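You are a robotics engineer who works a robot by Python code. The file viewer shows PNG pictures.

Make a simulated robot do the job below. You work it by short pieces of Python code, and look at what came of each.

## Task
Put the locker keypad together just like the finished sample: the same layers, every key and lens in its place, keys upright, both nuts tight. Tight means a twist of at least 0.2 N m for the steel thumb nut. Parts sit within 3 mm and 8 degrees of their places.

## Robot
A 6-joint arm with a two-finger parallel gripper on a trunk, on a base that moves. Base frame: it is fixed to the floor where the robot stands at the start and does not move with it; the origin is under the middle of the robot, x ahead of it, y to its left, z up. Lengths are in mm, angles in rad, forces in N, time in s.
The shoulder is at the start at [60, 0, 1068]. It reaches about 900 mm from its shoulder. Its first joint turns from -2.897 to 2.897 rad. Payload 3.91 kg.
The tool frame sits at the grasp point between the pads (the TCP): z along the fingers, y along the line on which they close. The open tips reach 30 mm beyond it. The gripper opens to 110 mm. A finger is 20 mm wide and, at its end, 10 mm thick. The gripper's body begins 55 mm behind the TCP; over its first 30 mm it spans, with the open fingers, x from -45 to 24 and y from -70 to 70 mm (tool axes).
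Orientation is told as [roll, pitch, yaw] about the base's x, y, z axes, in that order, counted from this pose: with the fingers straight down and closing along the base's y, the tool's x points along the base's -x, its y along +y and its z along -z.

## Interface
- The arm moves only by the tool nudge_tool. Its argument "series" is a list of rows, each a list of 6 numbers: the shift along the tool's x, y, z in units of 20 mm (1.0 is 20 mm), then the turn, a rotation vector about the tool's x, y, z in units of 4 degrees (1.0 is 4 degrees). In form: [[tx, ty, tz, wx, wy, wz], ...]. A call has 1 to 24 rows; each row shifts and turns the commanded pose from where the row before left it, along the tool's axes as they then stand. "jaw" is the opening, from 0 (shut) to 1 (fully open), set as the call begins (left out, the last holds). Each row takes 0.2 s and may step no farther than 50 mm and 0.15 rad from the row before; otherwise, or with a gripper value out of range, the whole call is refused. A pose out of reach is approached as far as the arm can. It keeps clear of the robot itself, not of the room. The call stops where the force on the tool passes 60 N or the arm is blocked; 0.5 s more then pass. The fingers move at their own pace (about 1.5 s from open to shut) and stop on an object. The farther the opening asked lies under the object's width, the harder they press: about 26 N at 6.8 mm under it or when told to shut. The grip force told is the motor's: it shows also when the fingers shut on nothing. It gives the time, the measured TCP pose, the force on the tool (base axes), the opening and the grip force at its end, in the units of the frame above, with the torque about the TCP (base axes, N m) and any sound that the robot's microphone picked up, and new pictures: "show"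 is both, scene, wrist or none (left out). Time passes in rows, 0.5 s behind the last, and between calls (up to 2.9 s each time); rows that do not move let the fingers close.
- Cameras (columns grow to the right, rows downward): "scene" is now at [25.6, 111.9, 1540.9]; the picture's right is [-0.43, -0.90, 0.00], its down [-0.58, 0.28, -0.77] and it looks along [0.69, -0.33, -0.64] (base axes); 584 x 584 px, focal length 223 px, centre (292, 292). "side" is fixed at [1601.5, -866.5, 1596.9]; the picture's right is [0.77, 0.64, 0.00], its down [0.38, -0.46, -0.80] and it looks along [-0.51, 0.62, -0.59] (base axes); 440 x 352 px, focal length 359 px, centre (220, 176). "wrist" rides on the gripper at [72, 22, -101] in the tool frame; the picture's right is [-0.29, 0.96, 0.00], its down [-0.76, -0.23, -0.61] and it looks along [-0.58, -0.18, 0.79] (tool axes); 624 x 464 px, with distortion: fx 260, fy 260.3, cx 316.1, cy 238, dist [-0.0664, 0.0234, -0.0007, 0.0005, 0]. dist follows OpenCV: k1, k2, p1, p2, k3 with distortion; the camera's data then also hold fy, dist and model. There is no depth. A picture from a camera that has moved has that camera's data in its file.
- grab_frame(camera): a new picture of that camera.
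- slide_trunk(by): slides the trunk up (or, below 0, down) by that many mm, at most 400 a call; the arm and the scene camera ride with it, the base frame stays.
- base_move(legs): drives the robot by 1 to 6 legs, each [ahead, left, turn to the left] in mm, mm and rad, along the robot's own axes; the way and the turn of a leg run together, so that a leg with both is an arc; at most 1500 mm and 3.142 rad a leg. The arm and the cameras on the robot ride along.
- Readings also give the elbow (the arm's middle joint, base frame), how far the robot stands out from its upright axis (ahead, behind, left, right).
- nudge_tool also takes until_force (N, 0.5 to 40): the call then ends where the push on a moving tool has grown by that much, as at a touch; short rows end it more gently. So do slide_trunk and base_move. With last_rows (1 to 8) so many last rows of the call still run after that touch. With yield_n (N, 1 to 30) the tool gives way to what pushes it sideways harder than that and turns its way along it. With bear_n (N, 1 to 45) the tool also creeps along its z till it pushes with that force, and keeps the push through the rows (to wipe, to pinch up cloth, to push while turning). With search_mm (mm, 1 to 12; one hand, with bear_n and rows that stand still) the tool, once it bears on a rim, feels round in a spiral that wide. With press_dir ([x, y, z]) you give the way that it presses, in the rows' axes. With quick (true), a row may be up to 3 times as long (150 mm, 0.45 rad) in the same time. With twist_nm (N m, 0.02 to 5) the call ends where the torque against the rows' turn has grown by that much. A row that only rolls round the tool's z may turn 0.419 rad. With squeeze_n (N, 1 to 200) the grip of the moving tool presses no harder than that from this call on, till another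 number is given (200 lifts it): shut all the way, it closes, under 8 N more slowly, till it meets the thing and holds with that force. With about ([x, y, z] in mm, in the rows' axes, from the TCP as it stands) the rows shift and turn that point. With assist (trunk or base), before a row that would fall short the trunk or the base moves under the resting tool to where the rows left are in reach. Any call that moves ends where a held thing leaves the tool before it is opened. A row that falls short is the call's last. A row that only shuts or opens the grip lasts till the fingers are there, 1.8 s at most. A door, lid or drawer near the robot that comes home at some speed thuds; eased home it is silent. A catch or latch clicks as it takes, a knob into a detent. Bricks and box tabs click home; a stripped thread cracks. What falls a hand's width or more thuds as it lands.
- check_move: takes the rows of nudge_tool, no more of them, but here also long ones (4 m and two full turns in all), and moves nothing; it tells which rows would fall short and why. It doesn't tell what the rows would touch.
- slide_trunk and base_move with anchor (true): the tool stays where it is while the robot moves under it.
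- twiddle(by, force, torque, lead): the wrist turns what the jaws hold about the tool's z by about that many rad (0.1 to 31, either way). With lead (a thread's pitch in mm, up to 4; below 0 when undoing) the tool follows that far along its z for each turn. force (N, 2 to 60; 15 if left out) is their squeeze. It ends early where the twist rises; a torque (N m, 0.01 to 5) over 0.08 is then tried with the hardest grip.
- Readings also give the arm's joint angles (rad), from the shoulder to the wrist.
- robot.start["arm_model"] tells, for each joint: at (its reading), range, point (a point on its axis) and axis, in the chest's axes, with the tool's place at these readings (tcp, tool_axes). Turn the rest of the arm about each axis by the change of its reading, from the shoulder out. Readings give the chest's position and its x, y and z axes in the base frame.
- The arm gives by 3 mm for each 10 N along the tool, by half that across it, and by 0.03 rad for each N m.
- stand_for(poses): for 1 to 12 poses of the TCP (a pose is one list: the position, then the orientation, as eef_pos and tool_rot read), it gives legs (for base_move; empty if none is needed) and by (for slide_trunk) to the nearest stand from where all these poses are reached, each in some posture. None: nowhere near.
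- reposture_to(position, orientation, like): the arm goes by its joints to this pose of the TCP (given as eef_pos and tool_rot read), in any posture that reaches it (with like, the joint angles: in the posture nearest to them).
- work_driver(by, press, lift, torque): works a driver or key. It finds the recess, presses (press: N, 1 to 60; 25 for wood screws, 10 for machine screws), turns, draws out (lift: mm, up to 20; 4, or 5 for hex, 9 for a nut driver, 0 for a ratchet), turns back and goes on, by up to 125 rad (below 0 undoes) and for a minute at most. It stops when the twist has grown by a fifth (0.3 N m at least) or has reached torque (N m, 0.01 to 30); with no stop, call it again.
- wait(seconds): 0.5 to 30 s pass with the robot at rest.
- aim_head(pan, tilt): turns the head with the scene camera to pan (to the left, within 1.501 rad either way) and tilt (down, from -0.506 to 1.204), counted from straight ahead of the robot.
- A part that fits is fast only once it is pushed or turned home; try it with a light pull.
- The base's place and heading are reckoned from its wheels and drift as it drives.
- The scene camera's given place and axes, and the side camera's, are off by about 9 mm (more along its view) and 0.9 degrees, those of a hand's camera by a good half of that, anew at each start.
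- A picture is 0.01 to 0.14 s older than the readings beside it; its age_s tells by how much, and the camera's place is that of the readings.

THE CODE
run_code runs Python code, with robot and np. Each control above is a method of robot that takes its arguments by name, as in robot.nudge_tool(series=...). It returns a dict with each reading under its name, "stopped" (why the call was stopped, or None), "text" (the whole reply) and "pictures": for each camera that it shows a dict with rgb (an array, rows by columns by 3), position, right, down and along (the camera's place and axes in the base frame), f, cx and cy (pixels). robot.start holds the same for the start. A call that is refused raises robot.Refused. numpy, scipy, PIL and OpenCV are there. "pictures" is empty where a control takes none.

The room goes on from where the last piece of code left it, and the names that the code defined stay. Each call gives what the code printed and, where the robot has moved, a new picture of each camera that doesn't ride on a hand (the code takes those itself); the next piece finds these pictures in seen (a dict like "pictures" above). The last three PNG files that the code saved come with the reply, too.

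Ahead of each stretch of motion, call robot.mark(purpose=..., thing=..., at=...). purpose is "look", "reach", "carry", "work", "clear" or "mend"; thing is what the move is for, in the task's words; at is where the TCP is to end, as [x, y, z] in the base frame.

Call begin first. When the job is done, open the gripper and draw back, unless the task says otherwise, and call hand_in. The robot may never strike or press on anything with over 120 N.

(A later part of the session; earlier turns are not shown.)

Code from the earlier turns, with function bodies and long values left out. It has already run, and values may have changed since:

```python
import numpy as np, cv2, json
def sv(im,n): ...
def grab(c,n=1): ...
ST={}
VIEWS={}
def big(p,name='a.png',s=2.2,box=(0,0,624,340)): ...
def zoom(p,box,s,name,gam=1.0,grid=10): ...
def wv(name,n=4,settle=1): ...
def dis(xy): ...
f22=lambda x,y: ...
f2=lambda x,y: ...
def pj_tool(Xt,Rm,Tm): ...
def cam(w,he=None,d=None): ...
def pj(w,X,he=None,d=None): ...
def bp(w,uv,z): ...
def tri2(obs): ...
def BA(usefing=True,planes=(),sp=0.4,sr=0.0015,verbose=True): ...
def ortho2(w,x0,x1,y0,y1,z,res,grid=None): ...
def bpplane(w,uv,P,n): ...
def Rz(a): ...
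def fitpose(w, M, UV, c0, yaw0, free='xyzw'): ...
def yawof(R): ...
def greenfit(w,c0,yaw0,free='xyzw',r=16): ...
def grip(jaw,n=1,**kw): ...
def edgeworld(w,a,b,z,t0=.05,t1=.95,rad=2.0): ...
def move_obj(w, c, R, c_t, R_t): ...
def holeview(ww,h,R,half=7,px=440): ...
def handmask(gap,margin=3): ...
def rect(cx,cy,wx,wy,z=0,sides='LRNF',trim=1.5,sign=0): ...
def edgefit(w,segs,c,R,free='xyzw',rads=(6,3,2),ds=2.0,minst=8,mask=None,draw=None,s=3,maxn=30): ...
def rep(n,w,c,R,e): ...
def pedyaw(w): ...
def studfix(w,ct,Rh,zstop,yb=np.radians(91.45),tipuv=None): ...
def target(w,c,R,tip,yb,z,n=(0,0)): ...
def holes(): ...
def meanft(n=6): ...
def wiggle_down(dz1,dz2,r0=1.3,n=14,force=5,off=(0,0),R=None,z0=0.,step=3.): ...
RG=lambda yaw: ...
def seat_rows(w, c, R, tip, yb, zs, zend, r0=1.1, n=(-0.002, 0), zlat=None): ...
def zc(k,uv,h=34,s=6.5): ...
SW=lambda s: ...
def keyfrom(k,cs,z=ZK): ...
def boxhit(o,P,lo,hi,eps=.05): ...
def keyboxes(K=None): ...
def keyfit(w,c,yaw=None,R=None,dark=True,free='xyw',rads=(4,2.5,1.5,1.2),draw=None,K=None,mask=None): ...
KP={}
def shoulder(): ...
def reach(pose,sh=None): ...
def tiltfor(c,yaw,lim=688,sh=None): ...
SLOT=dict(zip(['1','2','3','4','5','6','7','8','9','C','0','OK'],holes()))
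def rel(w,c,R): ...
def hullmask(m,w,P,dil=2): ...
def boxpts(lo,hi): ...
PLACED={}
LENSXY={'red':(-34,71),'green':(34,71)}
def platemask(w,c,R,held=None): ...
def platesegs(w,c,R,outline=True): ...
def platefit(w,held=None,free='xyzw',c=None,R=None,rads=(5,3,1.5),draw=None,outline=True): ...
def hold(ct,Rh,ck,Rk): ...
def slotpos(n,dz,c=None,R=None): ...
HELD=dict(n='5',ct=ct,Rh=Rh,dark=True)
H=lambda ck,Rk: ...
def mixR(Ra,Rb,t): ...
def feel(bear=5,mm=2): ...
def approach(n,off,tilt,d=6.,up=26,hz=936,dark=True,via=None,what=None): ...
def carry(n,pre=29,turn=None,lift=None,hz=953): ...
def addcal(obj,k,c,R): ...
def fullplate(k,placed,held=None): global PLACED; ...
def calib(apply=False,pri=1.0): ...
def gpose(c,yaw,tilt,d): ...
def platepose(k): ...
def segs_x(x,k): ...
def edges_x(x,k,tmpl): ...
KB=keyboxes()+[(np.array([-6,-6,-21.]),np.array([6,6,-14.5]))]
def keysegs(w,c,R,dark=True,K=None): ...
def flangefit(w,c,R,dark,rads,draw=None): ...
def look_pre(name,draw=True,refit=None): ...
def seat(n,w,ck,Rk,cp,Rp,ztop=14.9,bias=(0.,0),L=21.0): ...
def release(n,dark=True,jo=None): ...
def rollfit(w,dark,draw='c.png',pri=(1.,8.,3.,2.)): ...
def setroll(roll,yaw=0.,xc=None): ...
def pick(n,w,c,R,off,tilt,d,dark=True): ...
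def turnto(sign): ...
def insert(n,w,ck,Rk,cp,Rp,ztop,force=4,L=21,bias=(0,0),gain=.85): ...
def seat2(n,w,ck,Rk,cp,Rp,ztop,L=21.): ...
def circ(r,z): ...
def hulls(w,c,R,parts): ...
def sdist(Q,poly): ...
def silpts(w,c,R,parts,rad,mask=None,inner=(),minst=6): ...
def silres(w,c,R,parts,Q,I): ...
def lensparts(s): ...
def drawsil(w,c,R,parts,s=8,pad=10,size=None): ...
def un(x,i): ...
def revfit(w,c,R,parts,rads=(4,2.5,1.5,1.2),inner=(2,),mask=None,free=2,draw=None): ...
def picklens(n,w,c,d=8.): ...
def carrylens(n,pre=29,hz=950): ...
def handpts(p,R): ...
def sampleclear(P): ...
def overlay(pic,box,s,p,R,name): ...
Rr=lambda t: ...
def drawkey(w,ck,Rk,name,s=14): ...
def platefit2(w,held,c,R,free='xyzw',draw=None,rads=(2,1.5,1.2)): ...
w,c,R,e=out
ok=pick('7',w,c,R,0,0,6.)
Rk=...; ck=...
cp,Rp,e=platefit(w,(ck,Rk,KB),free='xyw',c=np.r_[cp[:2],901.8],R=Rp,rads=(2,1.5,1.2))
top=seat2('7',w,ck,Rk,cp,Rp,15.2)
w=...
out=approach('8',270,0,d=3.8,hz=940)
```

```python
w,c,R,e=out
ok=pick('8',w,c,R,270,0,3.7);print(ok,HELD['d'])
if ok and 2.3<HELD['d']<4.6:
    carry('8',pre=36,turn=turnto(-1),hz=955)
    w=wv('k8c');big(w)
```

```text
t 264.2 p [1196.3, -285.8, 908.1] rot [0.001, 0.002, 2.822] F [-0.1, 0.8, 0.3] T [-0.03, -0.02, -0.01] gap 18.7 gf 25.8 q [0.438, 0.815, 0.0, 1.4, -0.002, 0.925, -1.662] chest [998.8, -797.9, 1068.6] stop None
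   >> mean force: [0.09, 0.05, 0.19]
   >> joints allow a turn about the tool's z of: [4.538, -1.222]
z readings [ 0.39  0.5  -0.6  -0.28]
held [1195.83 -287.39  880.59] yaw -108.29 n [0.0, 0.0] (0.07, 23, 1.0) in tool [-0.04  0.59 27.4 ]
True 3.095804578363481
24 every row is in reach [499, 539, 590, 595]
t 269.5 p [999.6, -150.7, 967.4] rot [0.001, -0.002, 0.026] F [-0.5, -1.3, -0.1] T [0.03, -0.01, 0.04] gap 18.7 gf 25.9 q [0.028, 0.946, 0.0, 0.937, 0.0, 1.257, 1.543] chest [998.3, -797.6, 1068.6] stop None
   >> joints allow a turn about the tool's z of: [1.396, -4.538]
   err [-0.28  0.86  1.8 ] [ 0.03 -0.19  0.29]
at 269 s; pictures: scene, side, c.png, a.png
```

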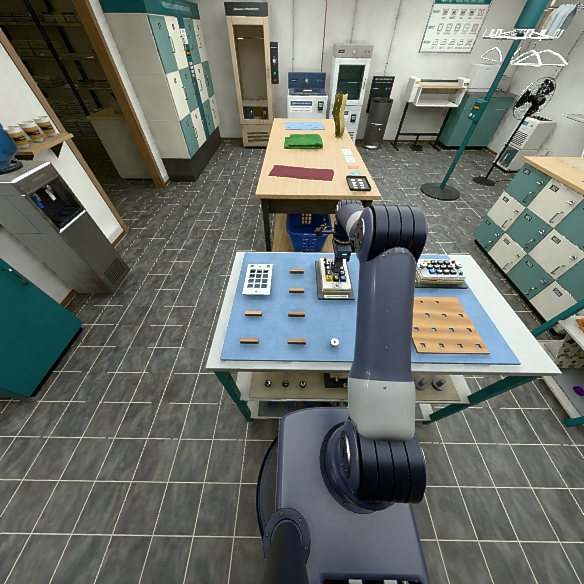

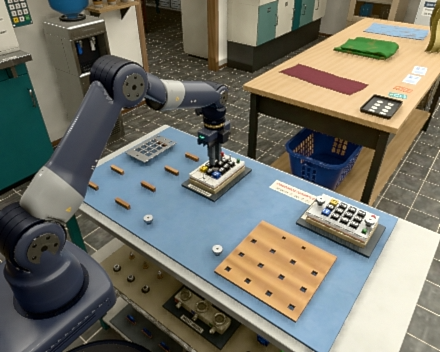

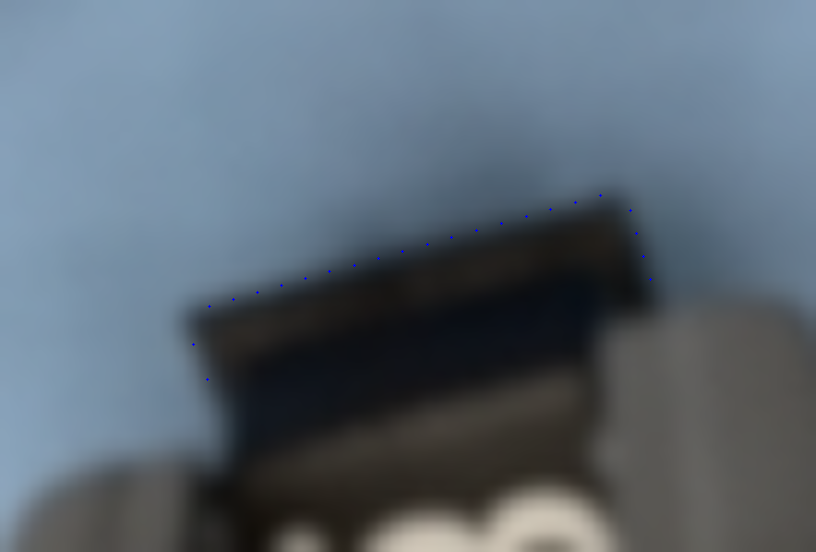

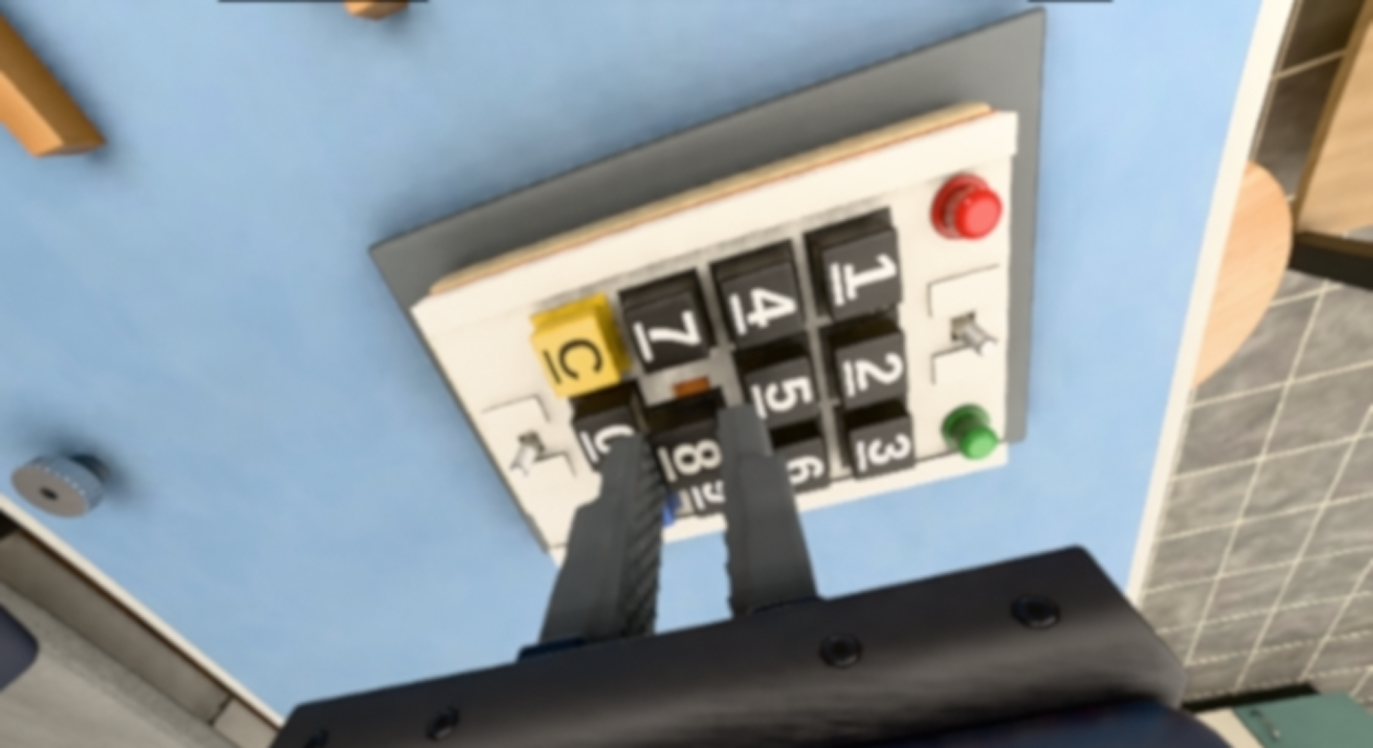

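```python
_platesegs0=platesegs
def platesegs(w,c,R,outline=True):
    s=_platesegs0(w,c,R,True);o=(cam(w)[0]-c)@R
    if o[1]>-75: s+=rect(0,0,84,168,sides='N',trim=2,sign=-1)
    if o[1]<75: s+=rect(0,0,84,168,sides='F',trim=2,sign=-1)
    return s
w,ck,Rk,cp,Rp,k2=look_pre('k8c')
im=holeview(w,slotpos('8',0,cp,Rp),Rp,16,640)
for t in(-6.15,6.15):
    a_=int((t+16)*20);cv2.line(im,(a_,0),(a_,640),(0,255,0),1);cv2.line(im,(0,a_),(640,a_),(0,255,0),1)
sv(im,'a.png')
```

```text
plate [ 998.69 -137.79  903.92] yaw 91.27 n [0.0, 0.0] (0.11, 32, 0.91) in tool [ 0.8  13.32 62.78]
key refit shift (tool) [-0.26  0.05 -0.  ] (0.07, 23, 1.0)
in tool [-0.23  0.28 27.4 ] stem end rel. hole [ 1.1   0.45 14.38] yaw off 0.18 lean [-0.001, 0.001]
at 269 s; pictures: b.png, c.png, a.png
```

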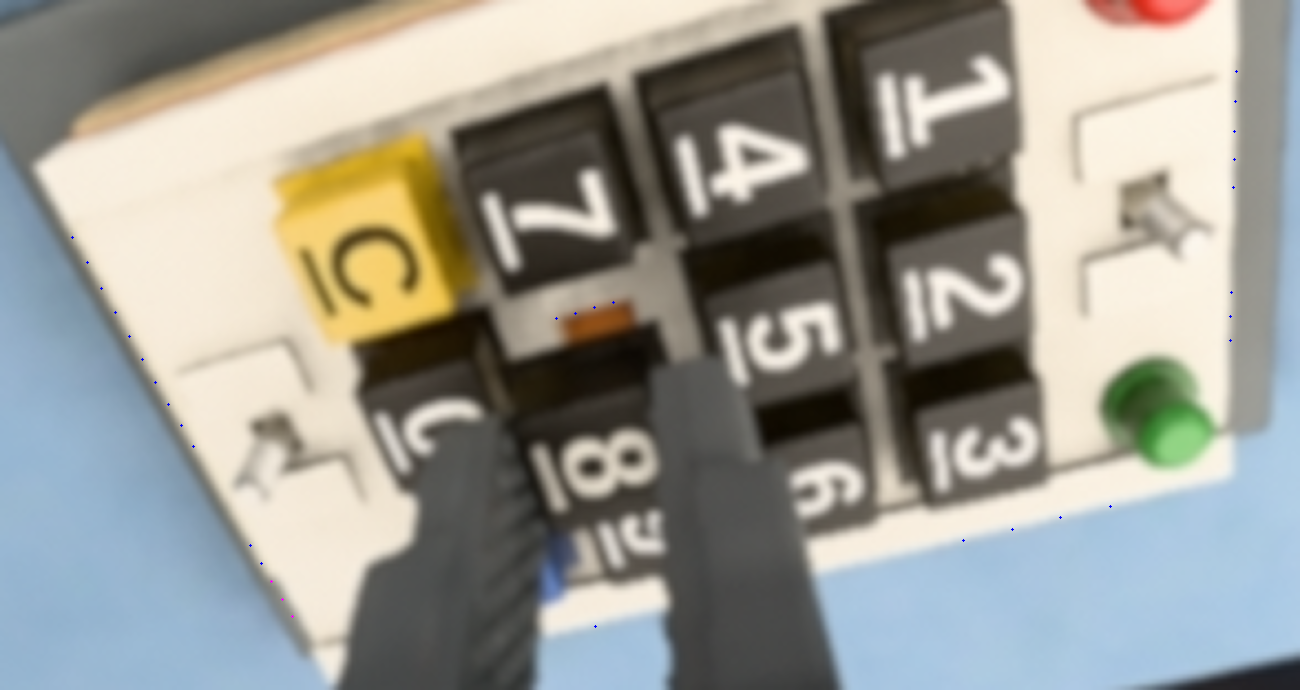

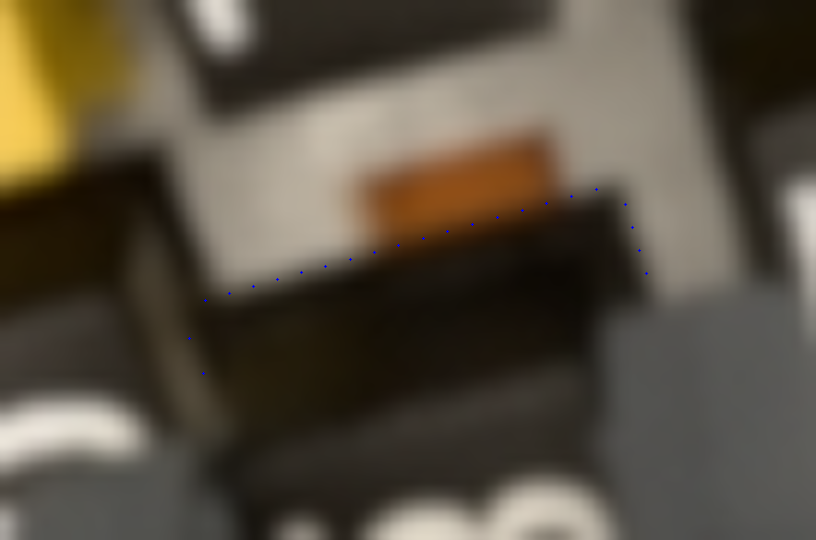

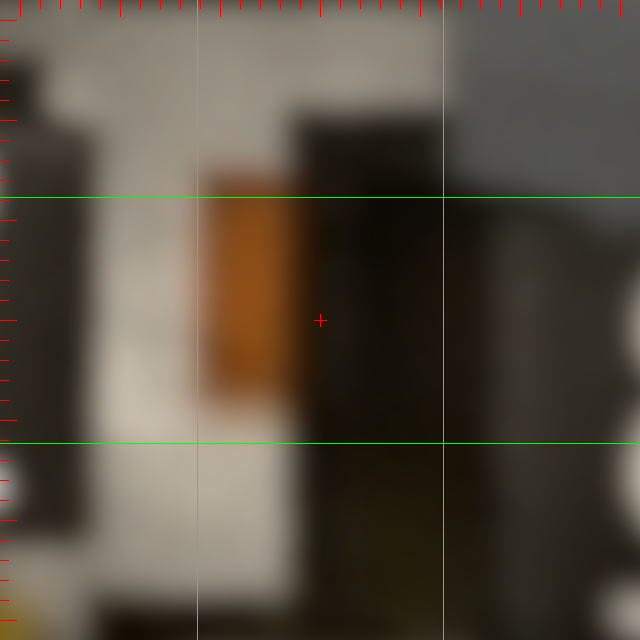

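```python
def topview(w,c,R,z=0,hx=62,hy=95,s=7,lines=True):
    X,Y=np.meshgrid(np.arange(-hy,hy,1/s),np.arange(-hx,hx,1/s))
    Pw=c+Y[...,None]*R[:,0]+X[...,None]*R[:,1]+z*R[:,2]
    uv=pj(w,Pw).astype(np.float32);im=cv2.remap(w['rgb'],uv[...,0],uv[...,1],cv2.INTER_LANCZOS4)
    return im,lambda x,y:(int(round((y+hy)*s)),int(round((x+hx)*s)))
def box2(im,f,x,y,wx,wy,col=(255,0,0)): cv2.rectangle(im,f(x-wx/2,y-wy/2),f(x+wx/2,y+wy/2),col,1)
im,f_=topview(w,cp,Rp)
box2(im,f_,0,0,104,168);box2(im,f_,0,-13.5,12.3,12.3)
for n in SLOT:
    if n!='8': box2(im,f_,*SLOT[n],23.3,23.3,(0,255,0))
for y in(-71,71): box2(im,f_,0,y,7.2,7.2)
sv(im,'a.png')
im,f_=topview(w,cp,Rp,z=15)
for n in SLOT:
    if n!='8': box2(im,f_,*SLOT[n],19,19,(0,255,0))
for n in LENSXY: cv2.circle(im,f_(*LENSXY[n]),int(4.1*7),(0,0,255),1)
sv(im,'b.png')
```

```text
at 269 s; pictures: a.png, b.png
```

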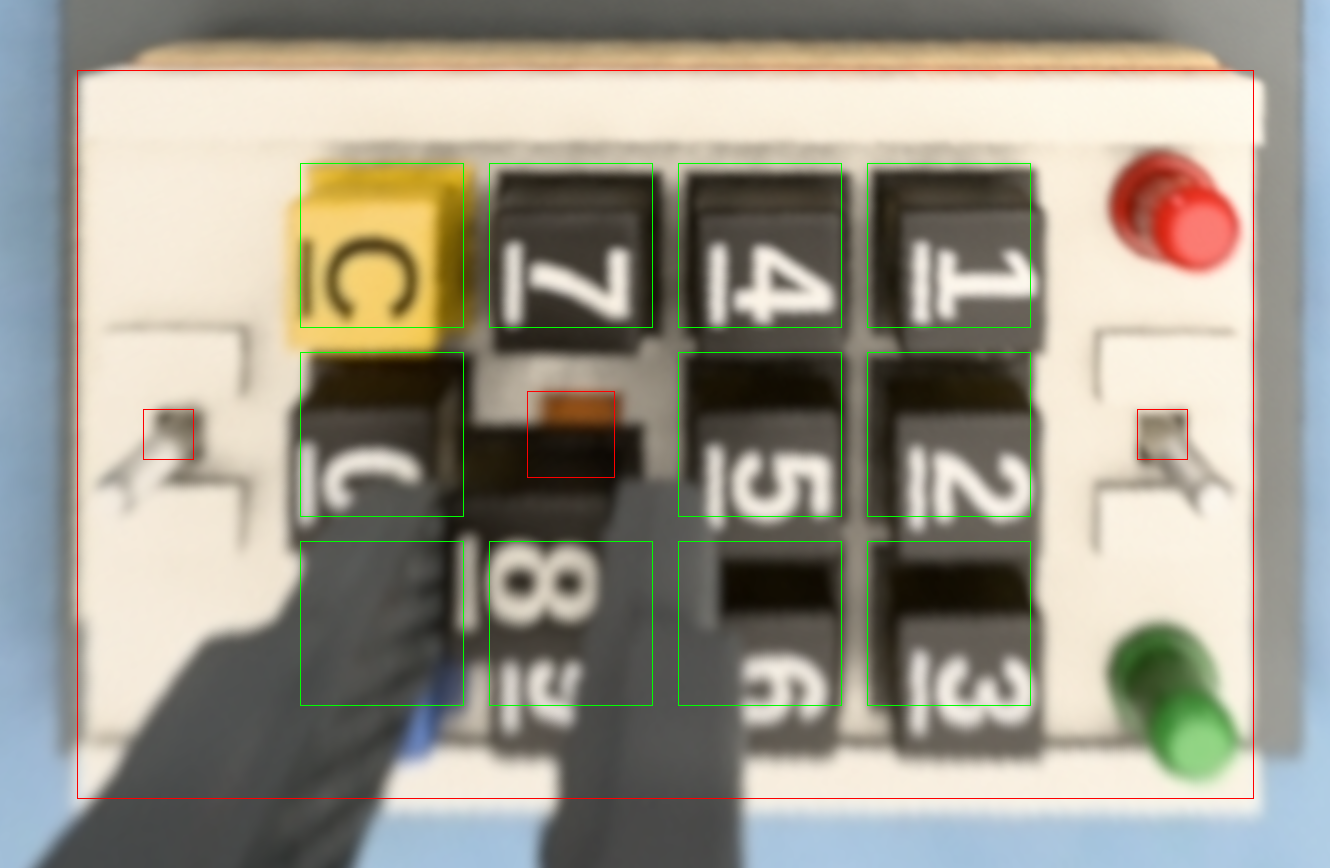

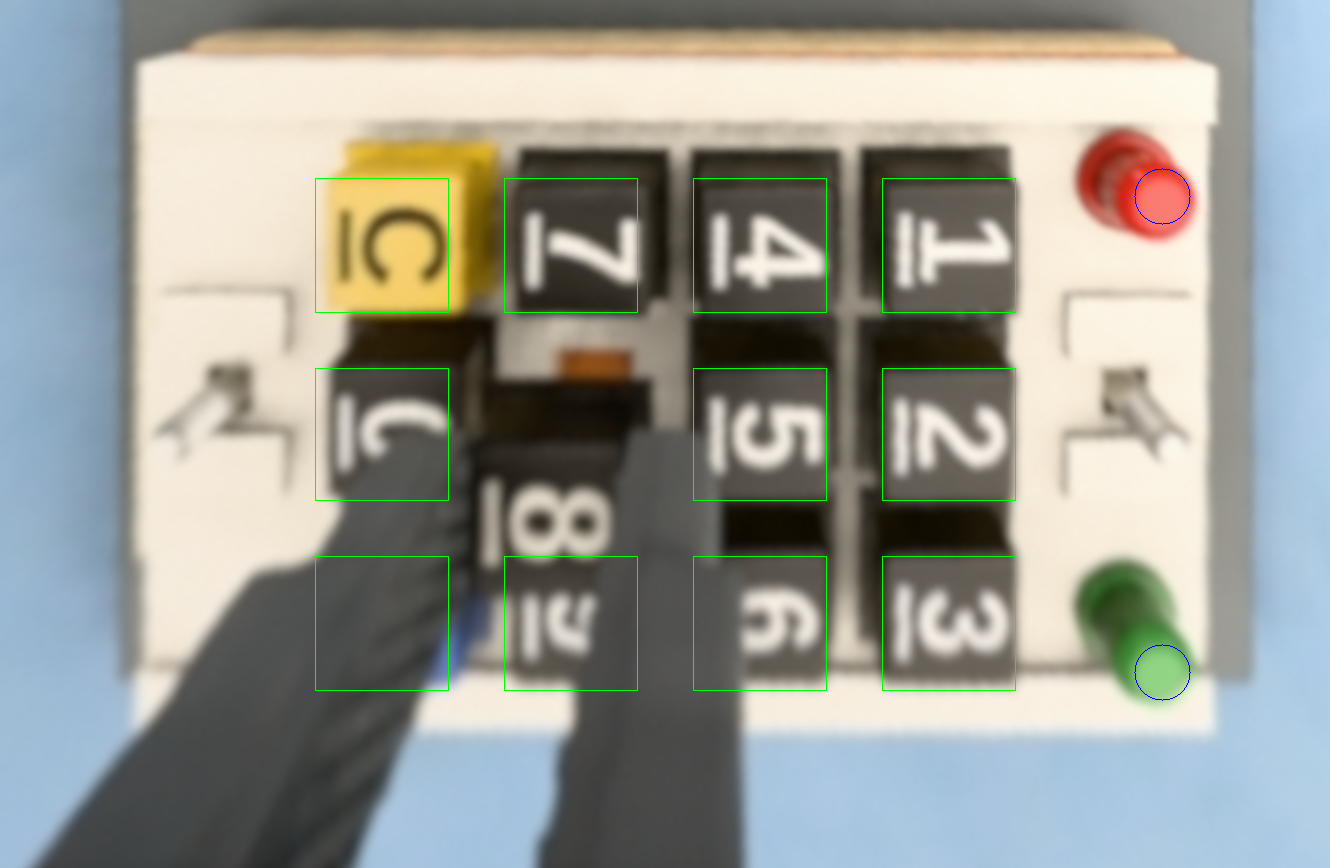

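```python
def seg(a,b,sg): return (np.array(a,float),np.array(b,float),sg)
def fit8(w,c,R,ck,Rk,free='xyzw',draw=None,hole=True):
    m=handmask(w['gap'],2)
    for lo,hi in KB: hullmask(m,w,boxpts(lo,hi)@Rk.T+ck,1)
    s=[seg((29,-84,0),(41,-84,0),-1),seg((18,84,0),(6,84,0),-1),seg((-6,84,0),(-22,84,0),-1),seg((-43,84,3),(-51,84,3),-1),seg((52,-80,3),(52,80,3),-1),seg((-51,-84,3),(-43,-84,3),-1)]
    if hole: s+=[seg((-6.15,-8.5,0),(-6.15,-16.5,0),1)]*2+[seg((-2.6,-7.35,0),(-5,-7.35,0),1)]*3
    for n in('1','4','7'): x_,y_=SLOT[n];s+=[seg((x_-11.65,y_+9,0),(x_-11.65,y_-9,0),1)[:]]
    return edgefit(w,s,c,R,free,rads=(2.5,1.5,1.2),mask=m,draw=draw,maxn=14,minst=8)
for fr,z in(('xyzw',903),('xyw',902.6)):
    c2,R2,e=fit8(w,np.r_[cp[:2]+[0,.9],z],Rp,ck,Rk,fr,'b.png');rep(fr,w,c2,R2,e);print((ck+Rk@[0,0,-21]-slotpos('8',0,c2,R2))@R2)
im,f_=topview(w,c2,R2)
box2(im,f_,0,0,104,168);box2(im,f_,0,-13.5,12.3,12.3)
for n in SLOT:
    if n!='8': box2(im,f_,*SLOT[n],23.3,23.3,(0,255,0))
sv(im,'a.png')
```

```text
xyzw [1000.09 -136.95  902.18] yaw 91.30 n [0.0, 0.0] (0.27, 70, 0.84) in tool [-0.62 14.13 64.52]
[-0.32 -0.36 16.12]
xyw [ 999.96 -137.1   902.6 ] yaw 91.29 n [0.0, 0.0] (0.33, 70, 0.86) in tool [-0.49 13.99 64.1 ]
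[-0.2  -0.21 15.7 ]
at 269 s; pictures: b.png, a.png
```

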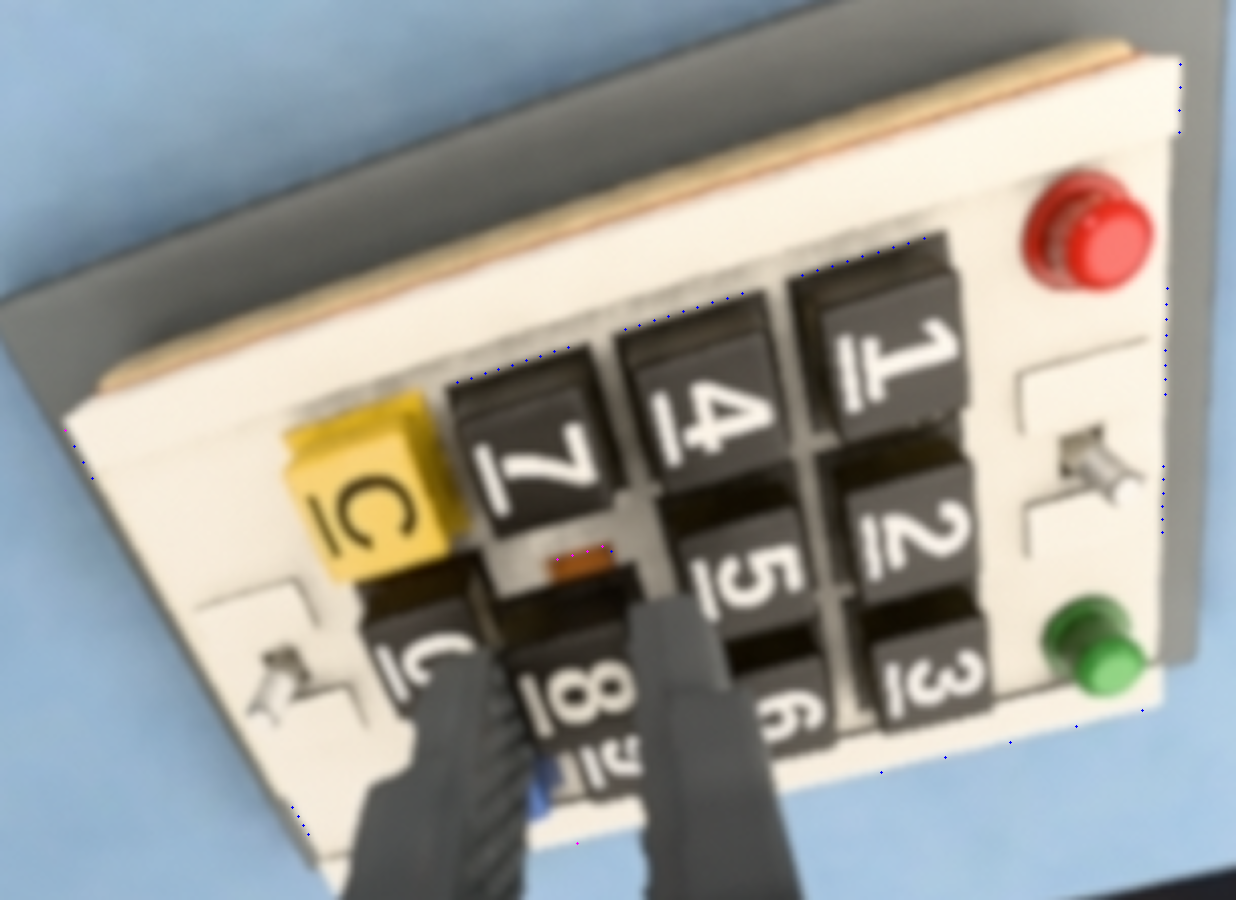

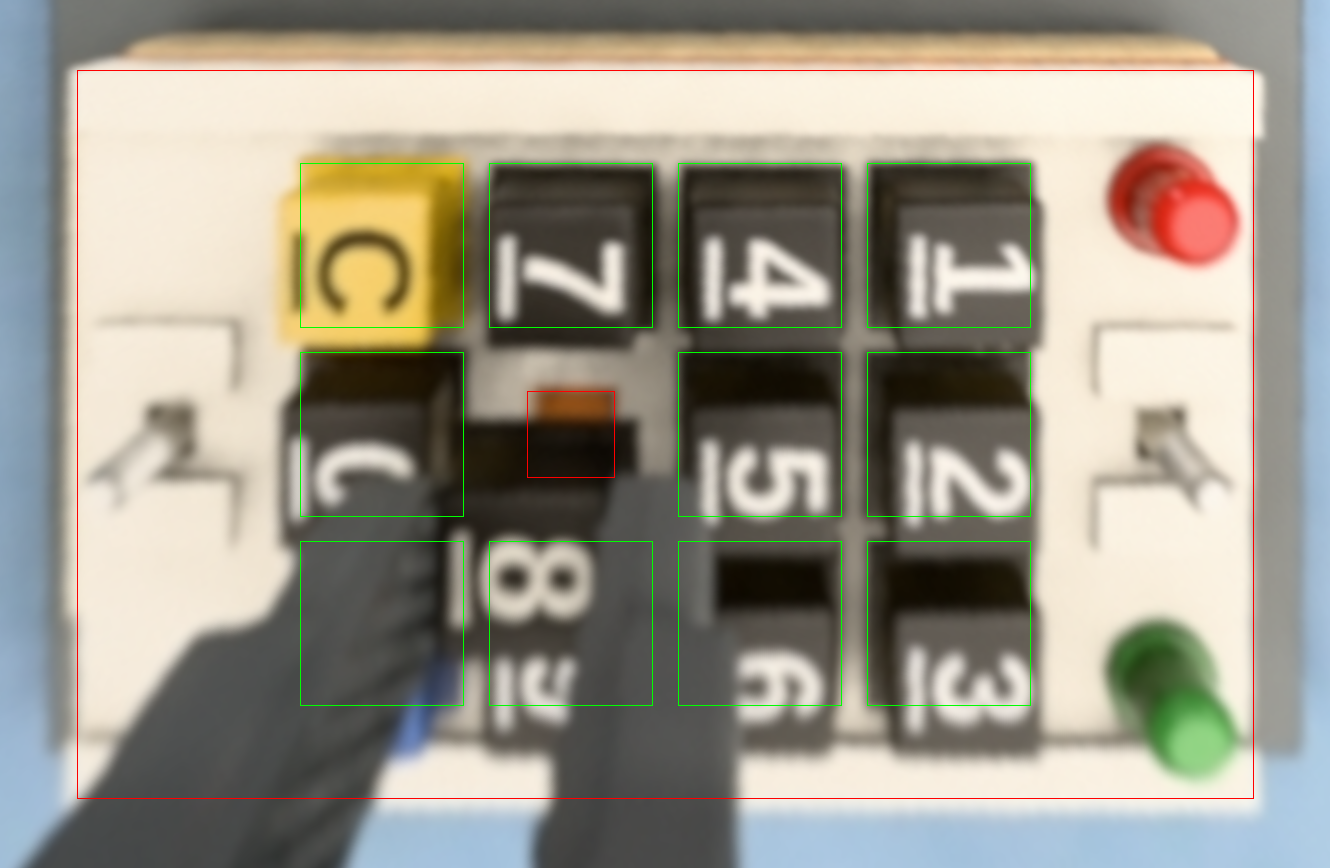

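```python
OFF8=np.array([-.5,.25,0]);cp=c2+R2@OFF8;Rp=R2;WC=np.array([999.6,-137.3,902.4]);WR=Rz(np.radians(1.28))
def look8(name):
    w=wv(name);ck=w['p']+w['R']@HELD['ct'];Rk=w['R']@HELD['Rh']
    c2,R2,e=fit8(w,WC,WR,ck,Rk,'xyw',hole=False);c2,R2,e=fit8(w,c2,R2,ck,Rk,'xyzw','b.png',hole=False);rep('plate',w,c2,R2,e);c2=c2+R2@OFF8
    print('stem end rel. hole',(ck+Rk@[0,0,-21]-slotpos('8',0,c2,R2))@R2);return w,ck,Rk,c2,R2
r=insert('8',w,ck,Rk,cp,Rp,18.3)
w,ck,Rk,cp,Rp=look8('k8d');top=ck[2]-cp[2];print(top);big(w)
```

```text
t 271.0 p [998.8, -148.8, 948.6] rot [-0.003, 0.001, 0.028] F [-0.3, 0.2, -0.9] T [-0.03, -0.01, -0.01] gap 18.7 gf 25.9 q [0.03, 0.972, 0.0, 0.951, 0.002, 1.218, 1.541] chest [998.3, -797.5, 1068.6] stop None
   >> joints allow a turn about the tool's z of: [1.396, -4.538]
plate [1001.59 -138.1   901.57] yaw 91.60 n [0.0, 0.0] (0.19, 56, 0.95) in tool [-0.83 13.86 46.19]
stem end rel. hole [-0.07 -0.35 -2.18]
18.818935995179913
at 271 s; pictures: scene, side, b.png, a.png
```

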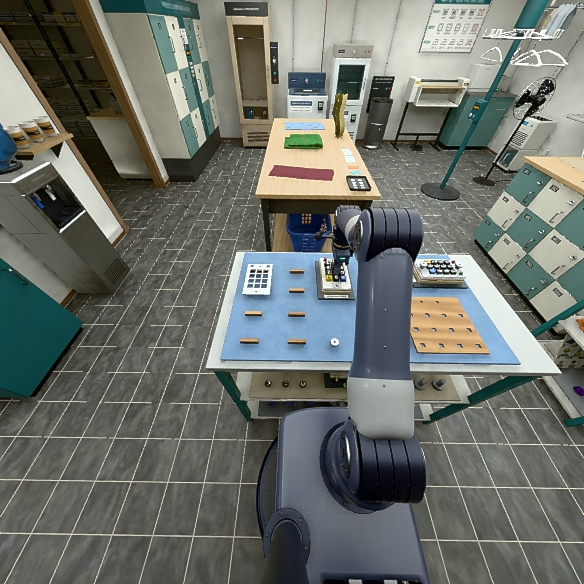

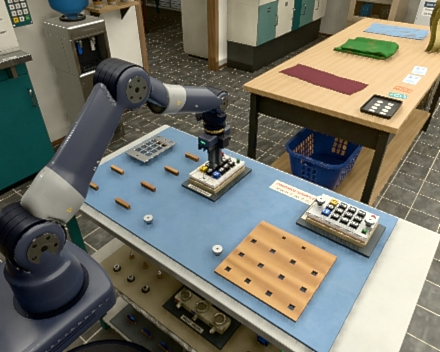

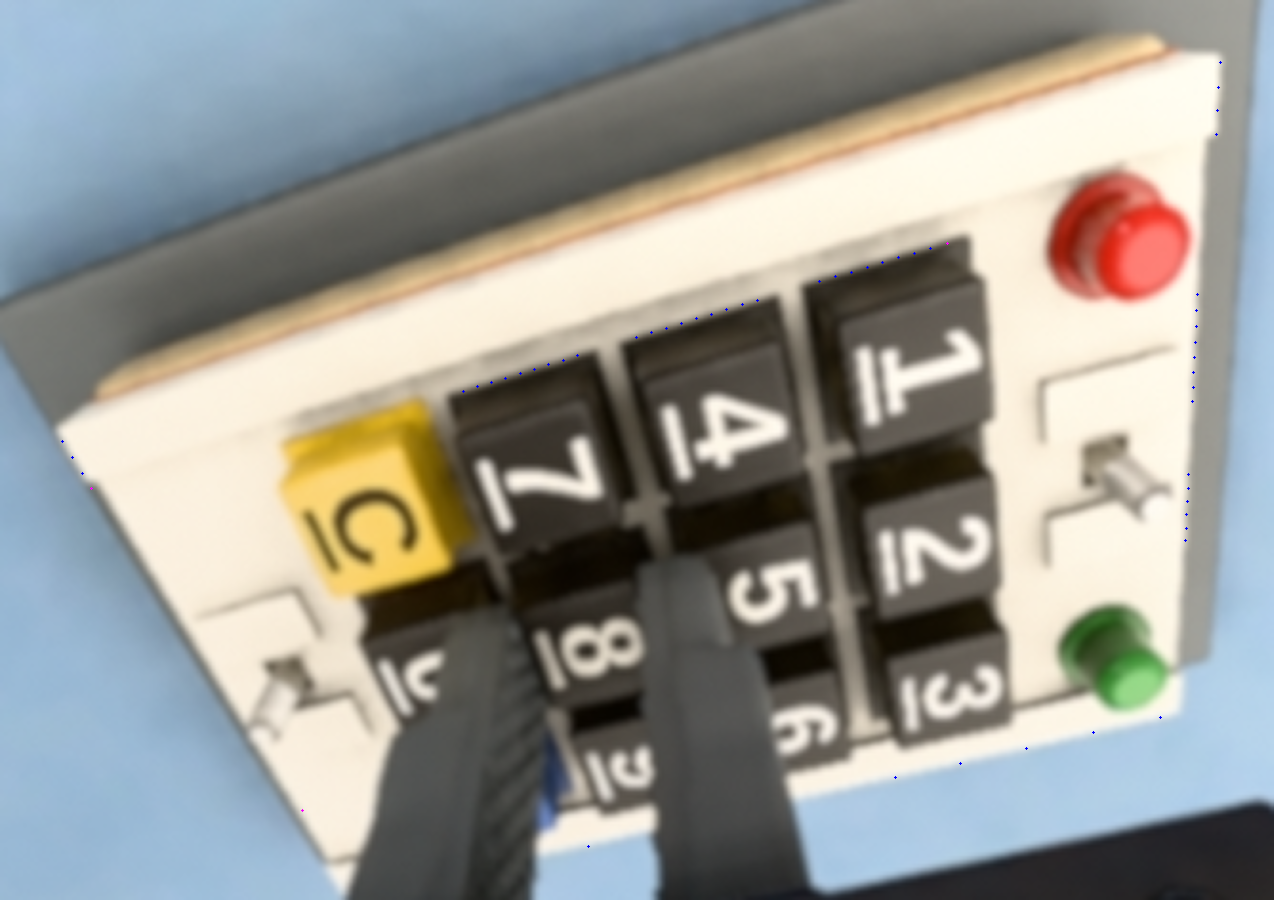

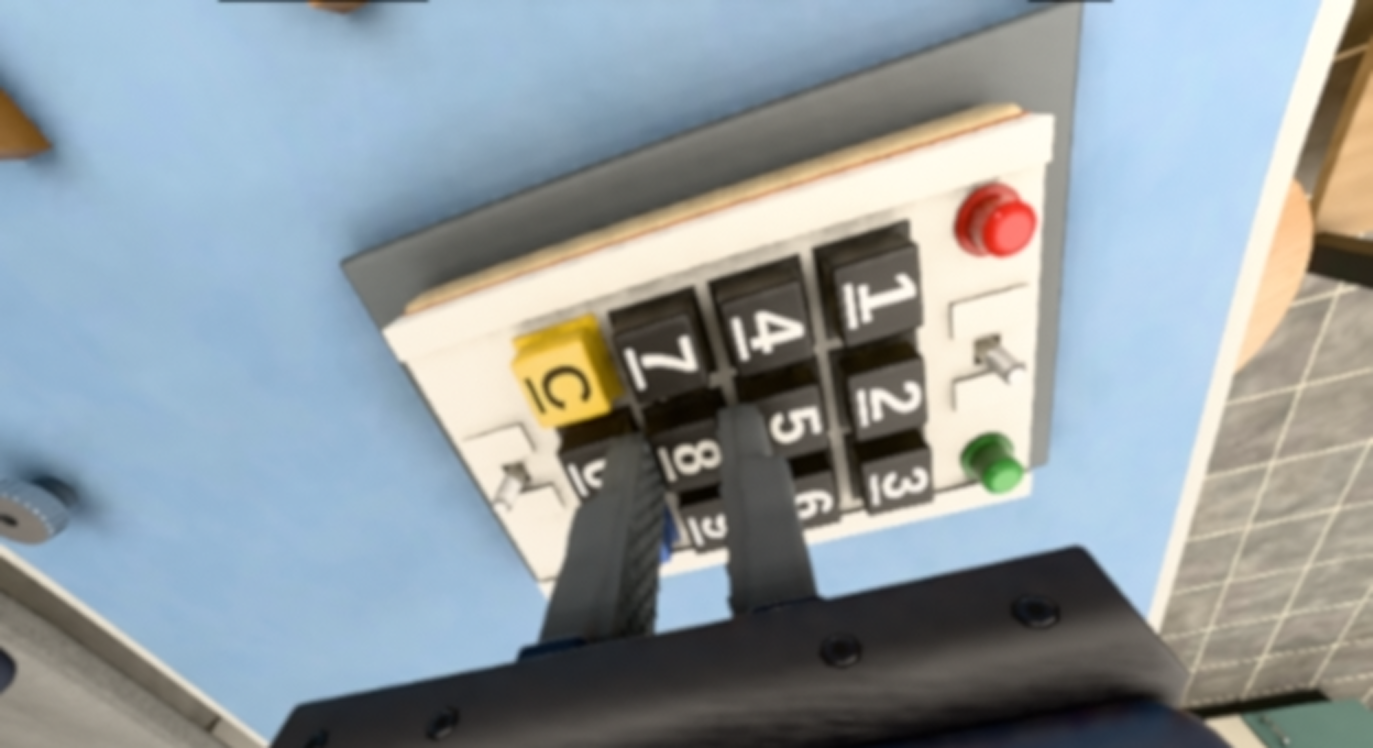

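```python
robot.mark(purpose='clear',thing='key 8',at=(ST['p']+[0,0,25]).tolist())
grip(26/110);w=wv('k8r');PLACED['8']=1
c2,R2,e=fit8(w,WC,WR,ck,Rk,'xyw',hole=False);c2,R2,e=fit8(w,c2,R2,ck,Rk,'xyzw',hole=False);rep('plate',w,c2,R2,e)
im,f_=topview(w,c2,R2,z=15)
for n in SLOT: box2(im,f_,*SLOT[n],19,19,(0,255,0))
sv(im,'b.png');big(w)
```

```text
t 271.6 p [998.4, -148.8, 948.8] rot [-0.003, 0.001, 0.028] F [-0.4, 0.2, -0.8] T [0.01, 0.01, 0.01] gap 26.0 gf 0.0 q [0.028, 0.972, 0.0, 0.949, 0.0, 1.22, 1.541] chest [998.3, -797.5, 1068.6] stop None
   >> mean force: [-0.03, -0.14, -0.04]
   >> joints allow a turn about the tool's z of: [1.396, -4.538]
plate [1001.6  -138.03  901.39] yaw 91.57 n [0.0, 0.0] (0.17, 56, 0.96) in tool [-1.17 13.96 46.6 ]
at 272 s; pictures: scene, side, b.png, a.png
```

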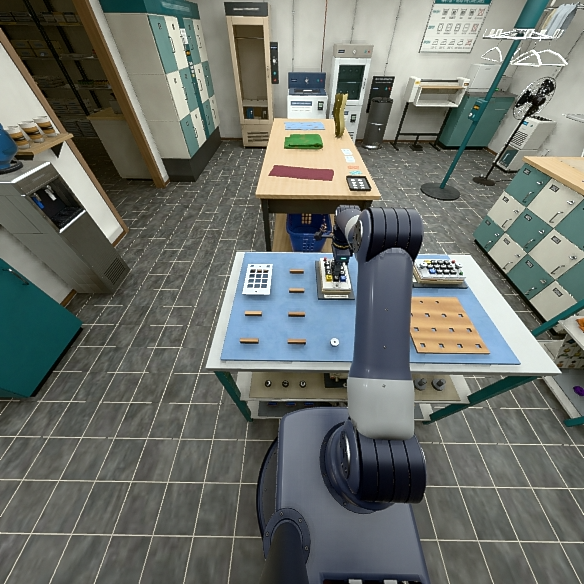

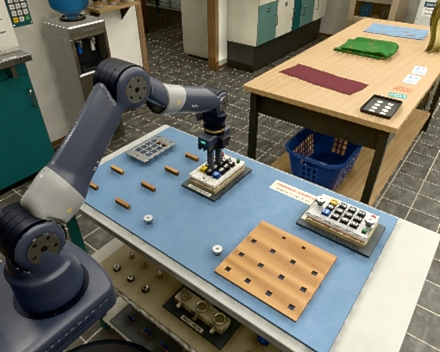

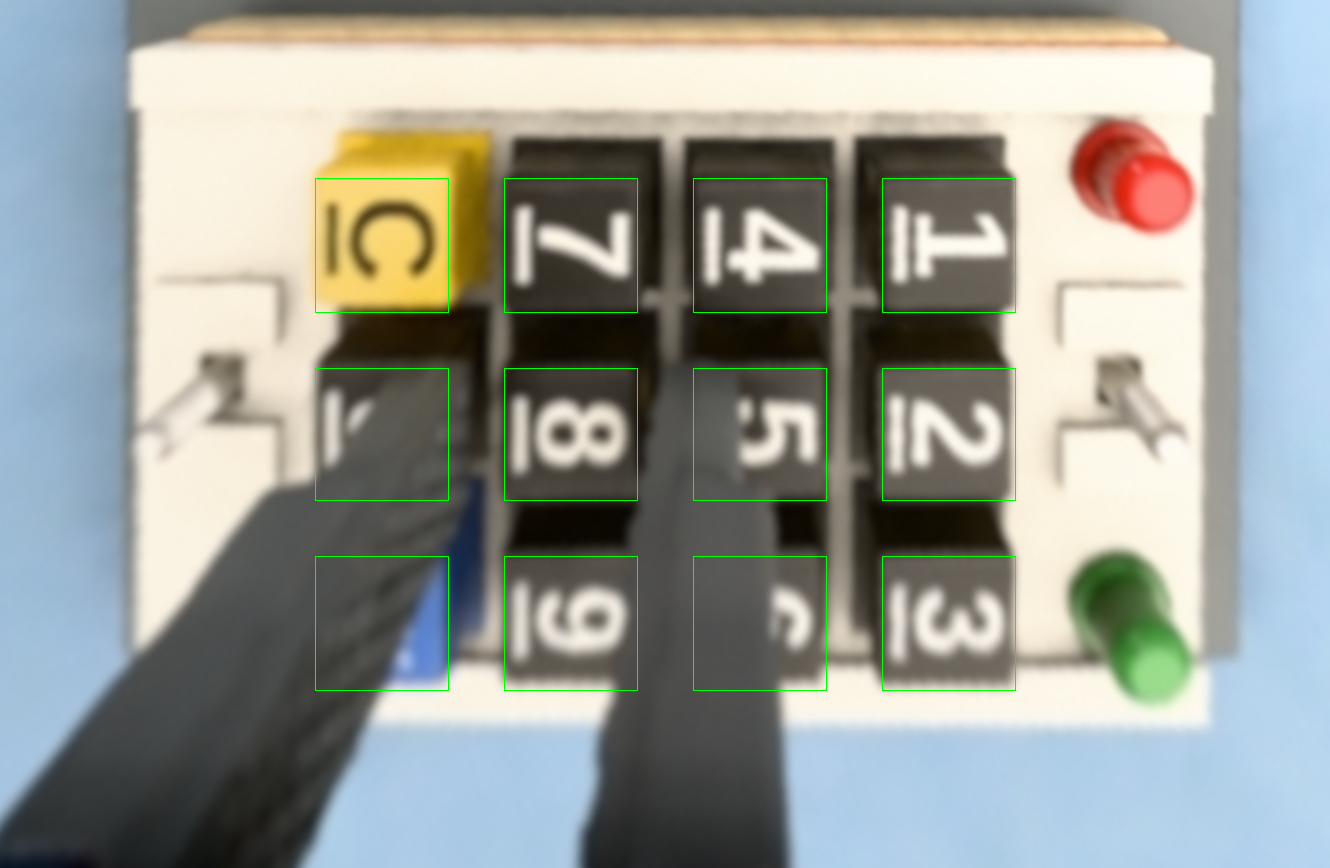

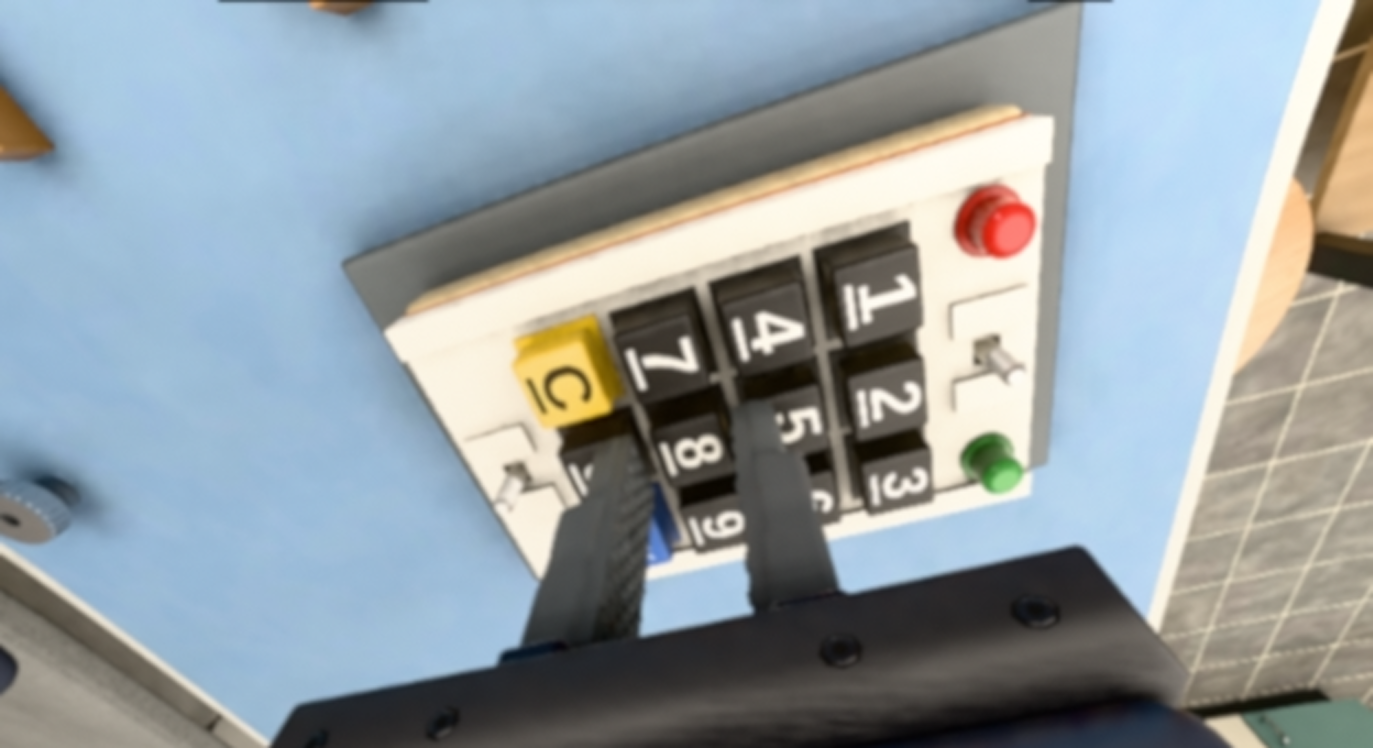

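```python
P=np.array([696.8,-157.9,877.1])
for k,v in VIEWS.items():
    if 'p' not in v: continue
    o,C=cam(v);z=((P-o)@C)[2];u=pj(v,P)
    if z>0 and 5<u[0]<619 and 5<u[1]<459 and handmask(v.get('gap',30),0)[int(u[1]),int(u[0])]==0 and np.linalg.norm(P-o)<330: print(k,u.round(),round(np.linalg.norm(P-o)),(o-P).round())
sd_=grab('side',8);zoom(sd_,(115,125,190,175),14,'a.png')
big(VIEWS['M'],'b.png')
big(VIEWS['U'],'c.png')
```

```text
M [594. 121.] 210 [135. -70. 144.]
N [609. 132.] 201 [134. -71. 132.]
k5a [571.  92.] 208 [153.  31. 138.]
k5b [616. 107.] 188 [149.  33. 110.]
at 272 s; pictures: a.png, b.png, c.png
```

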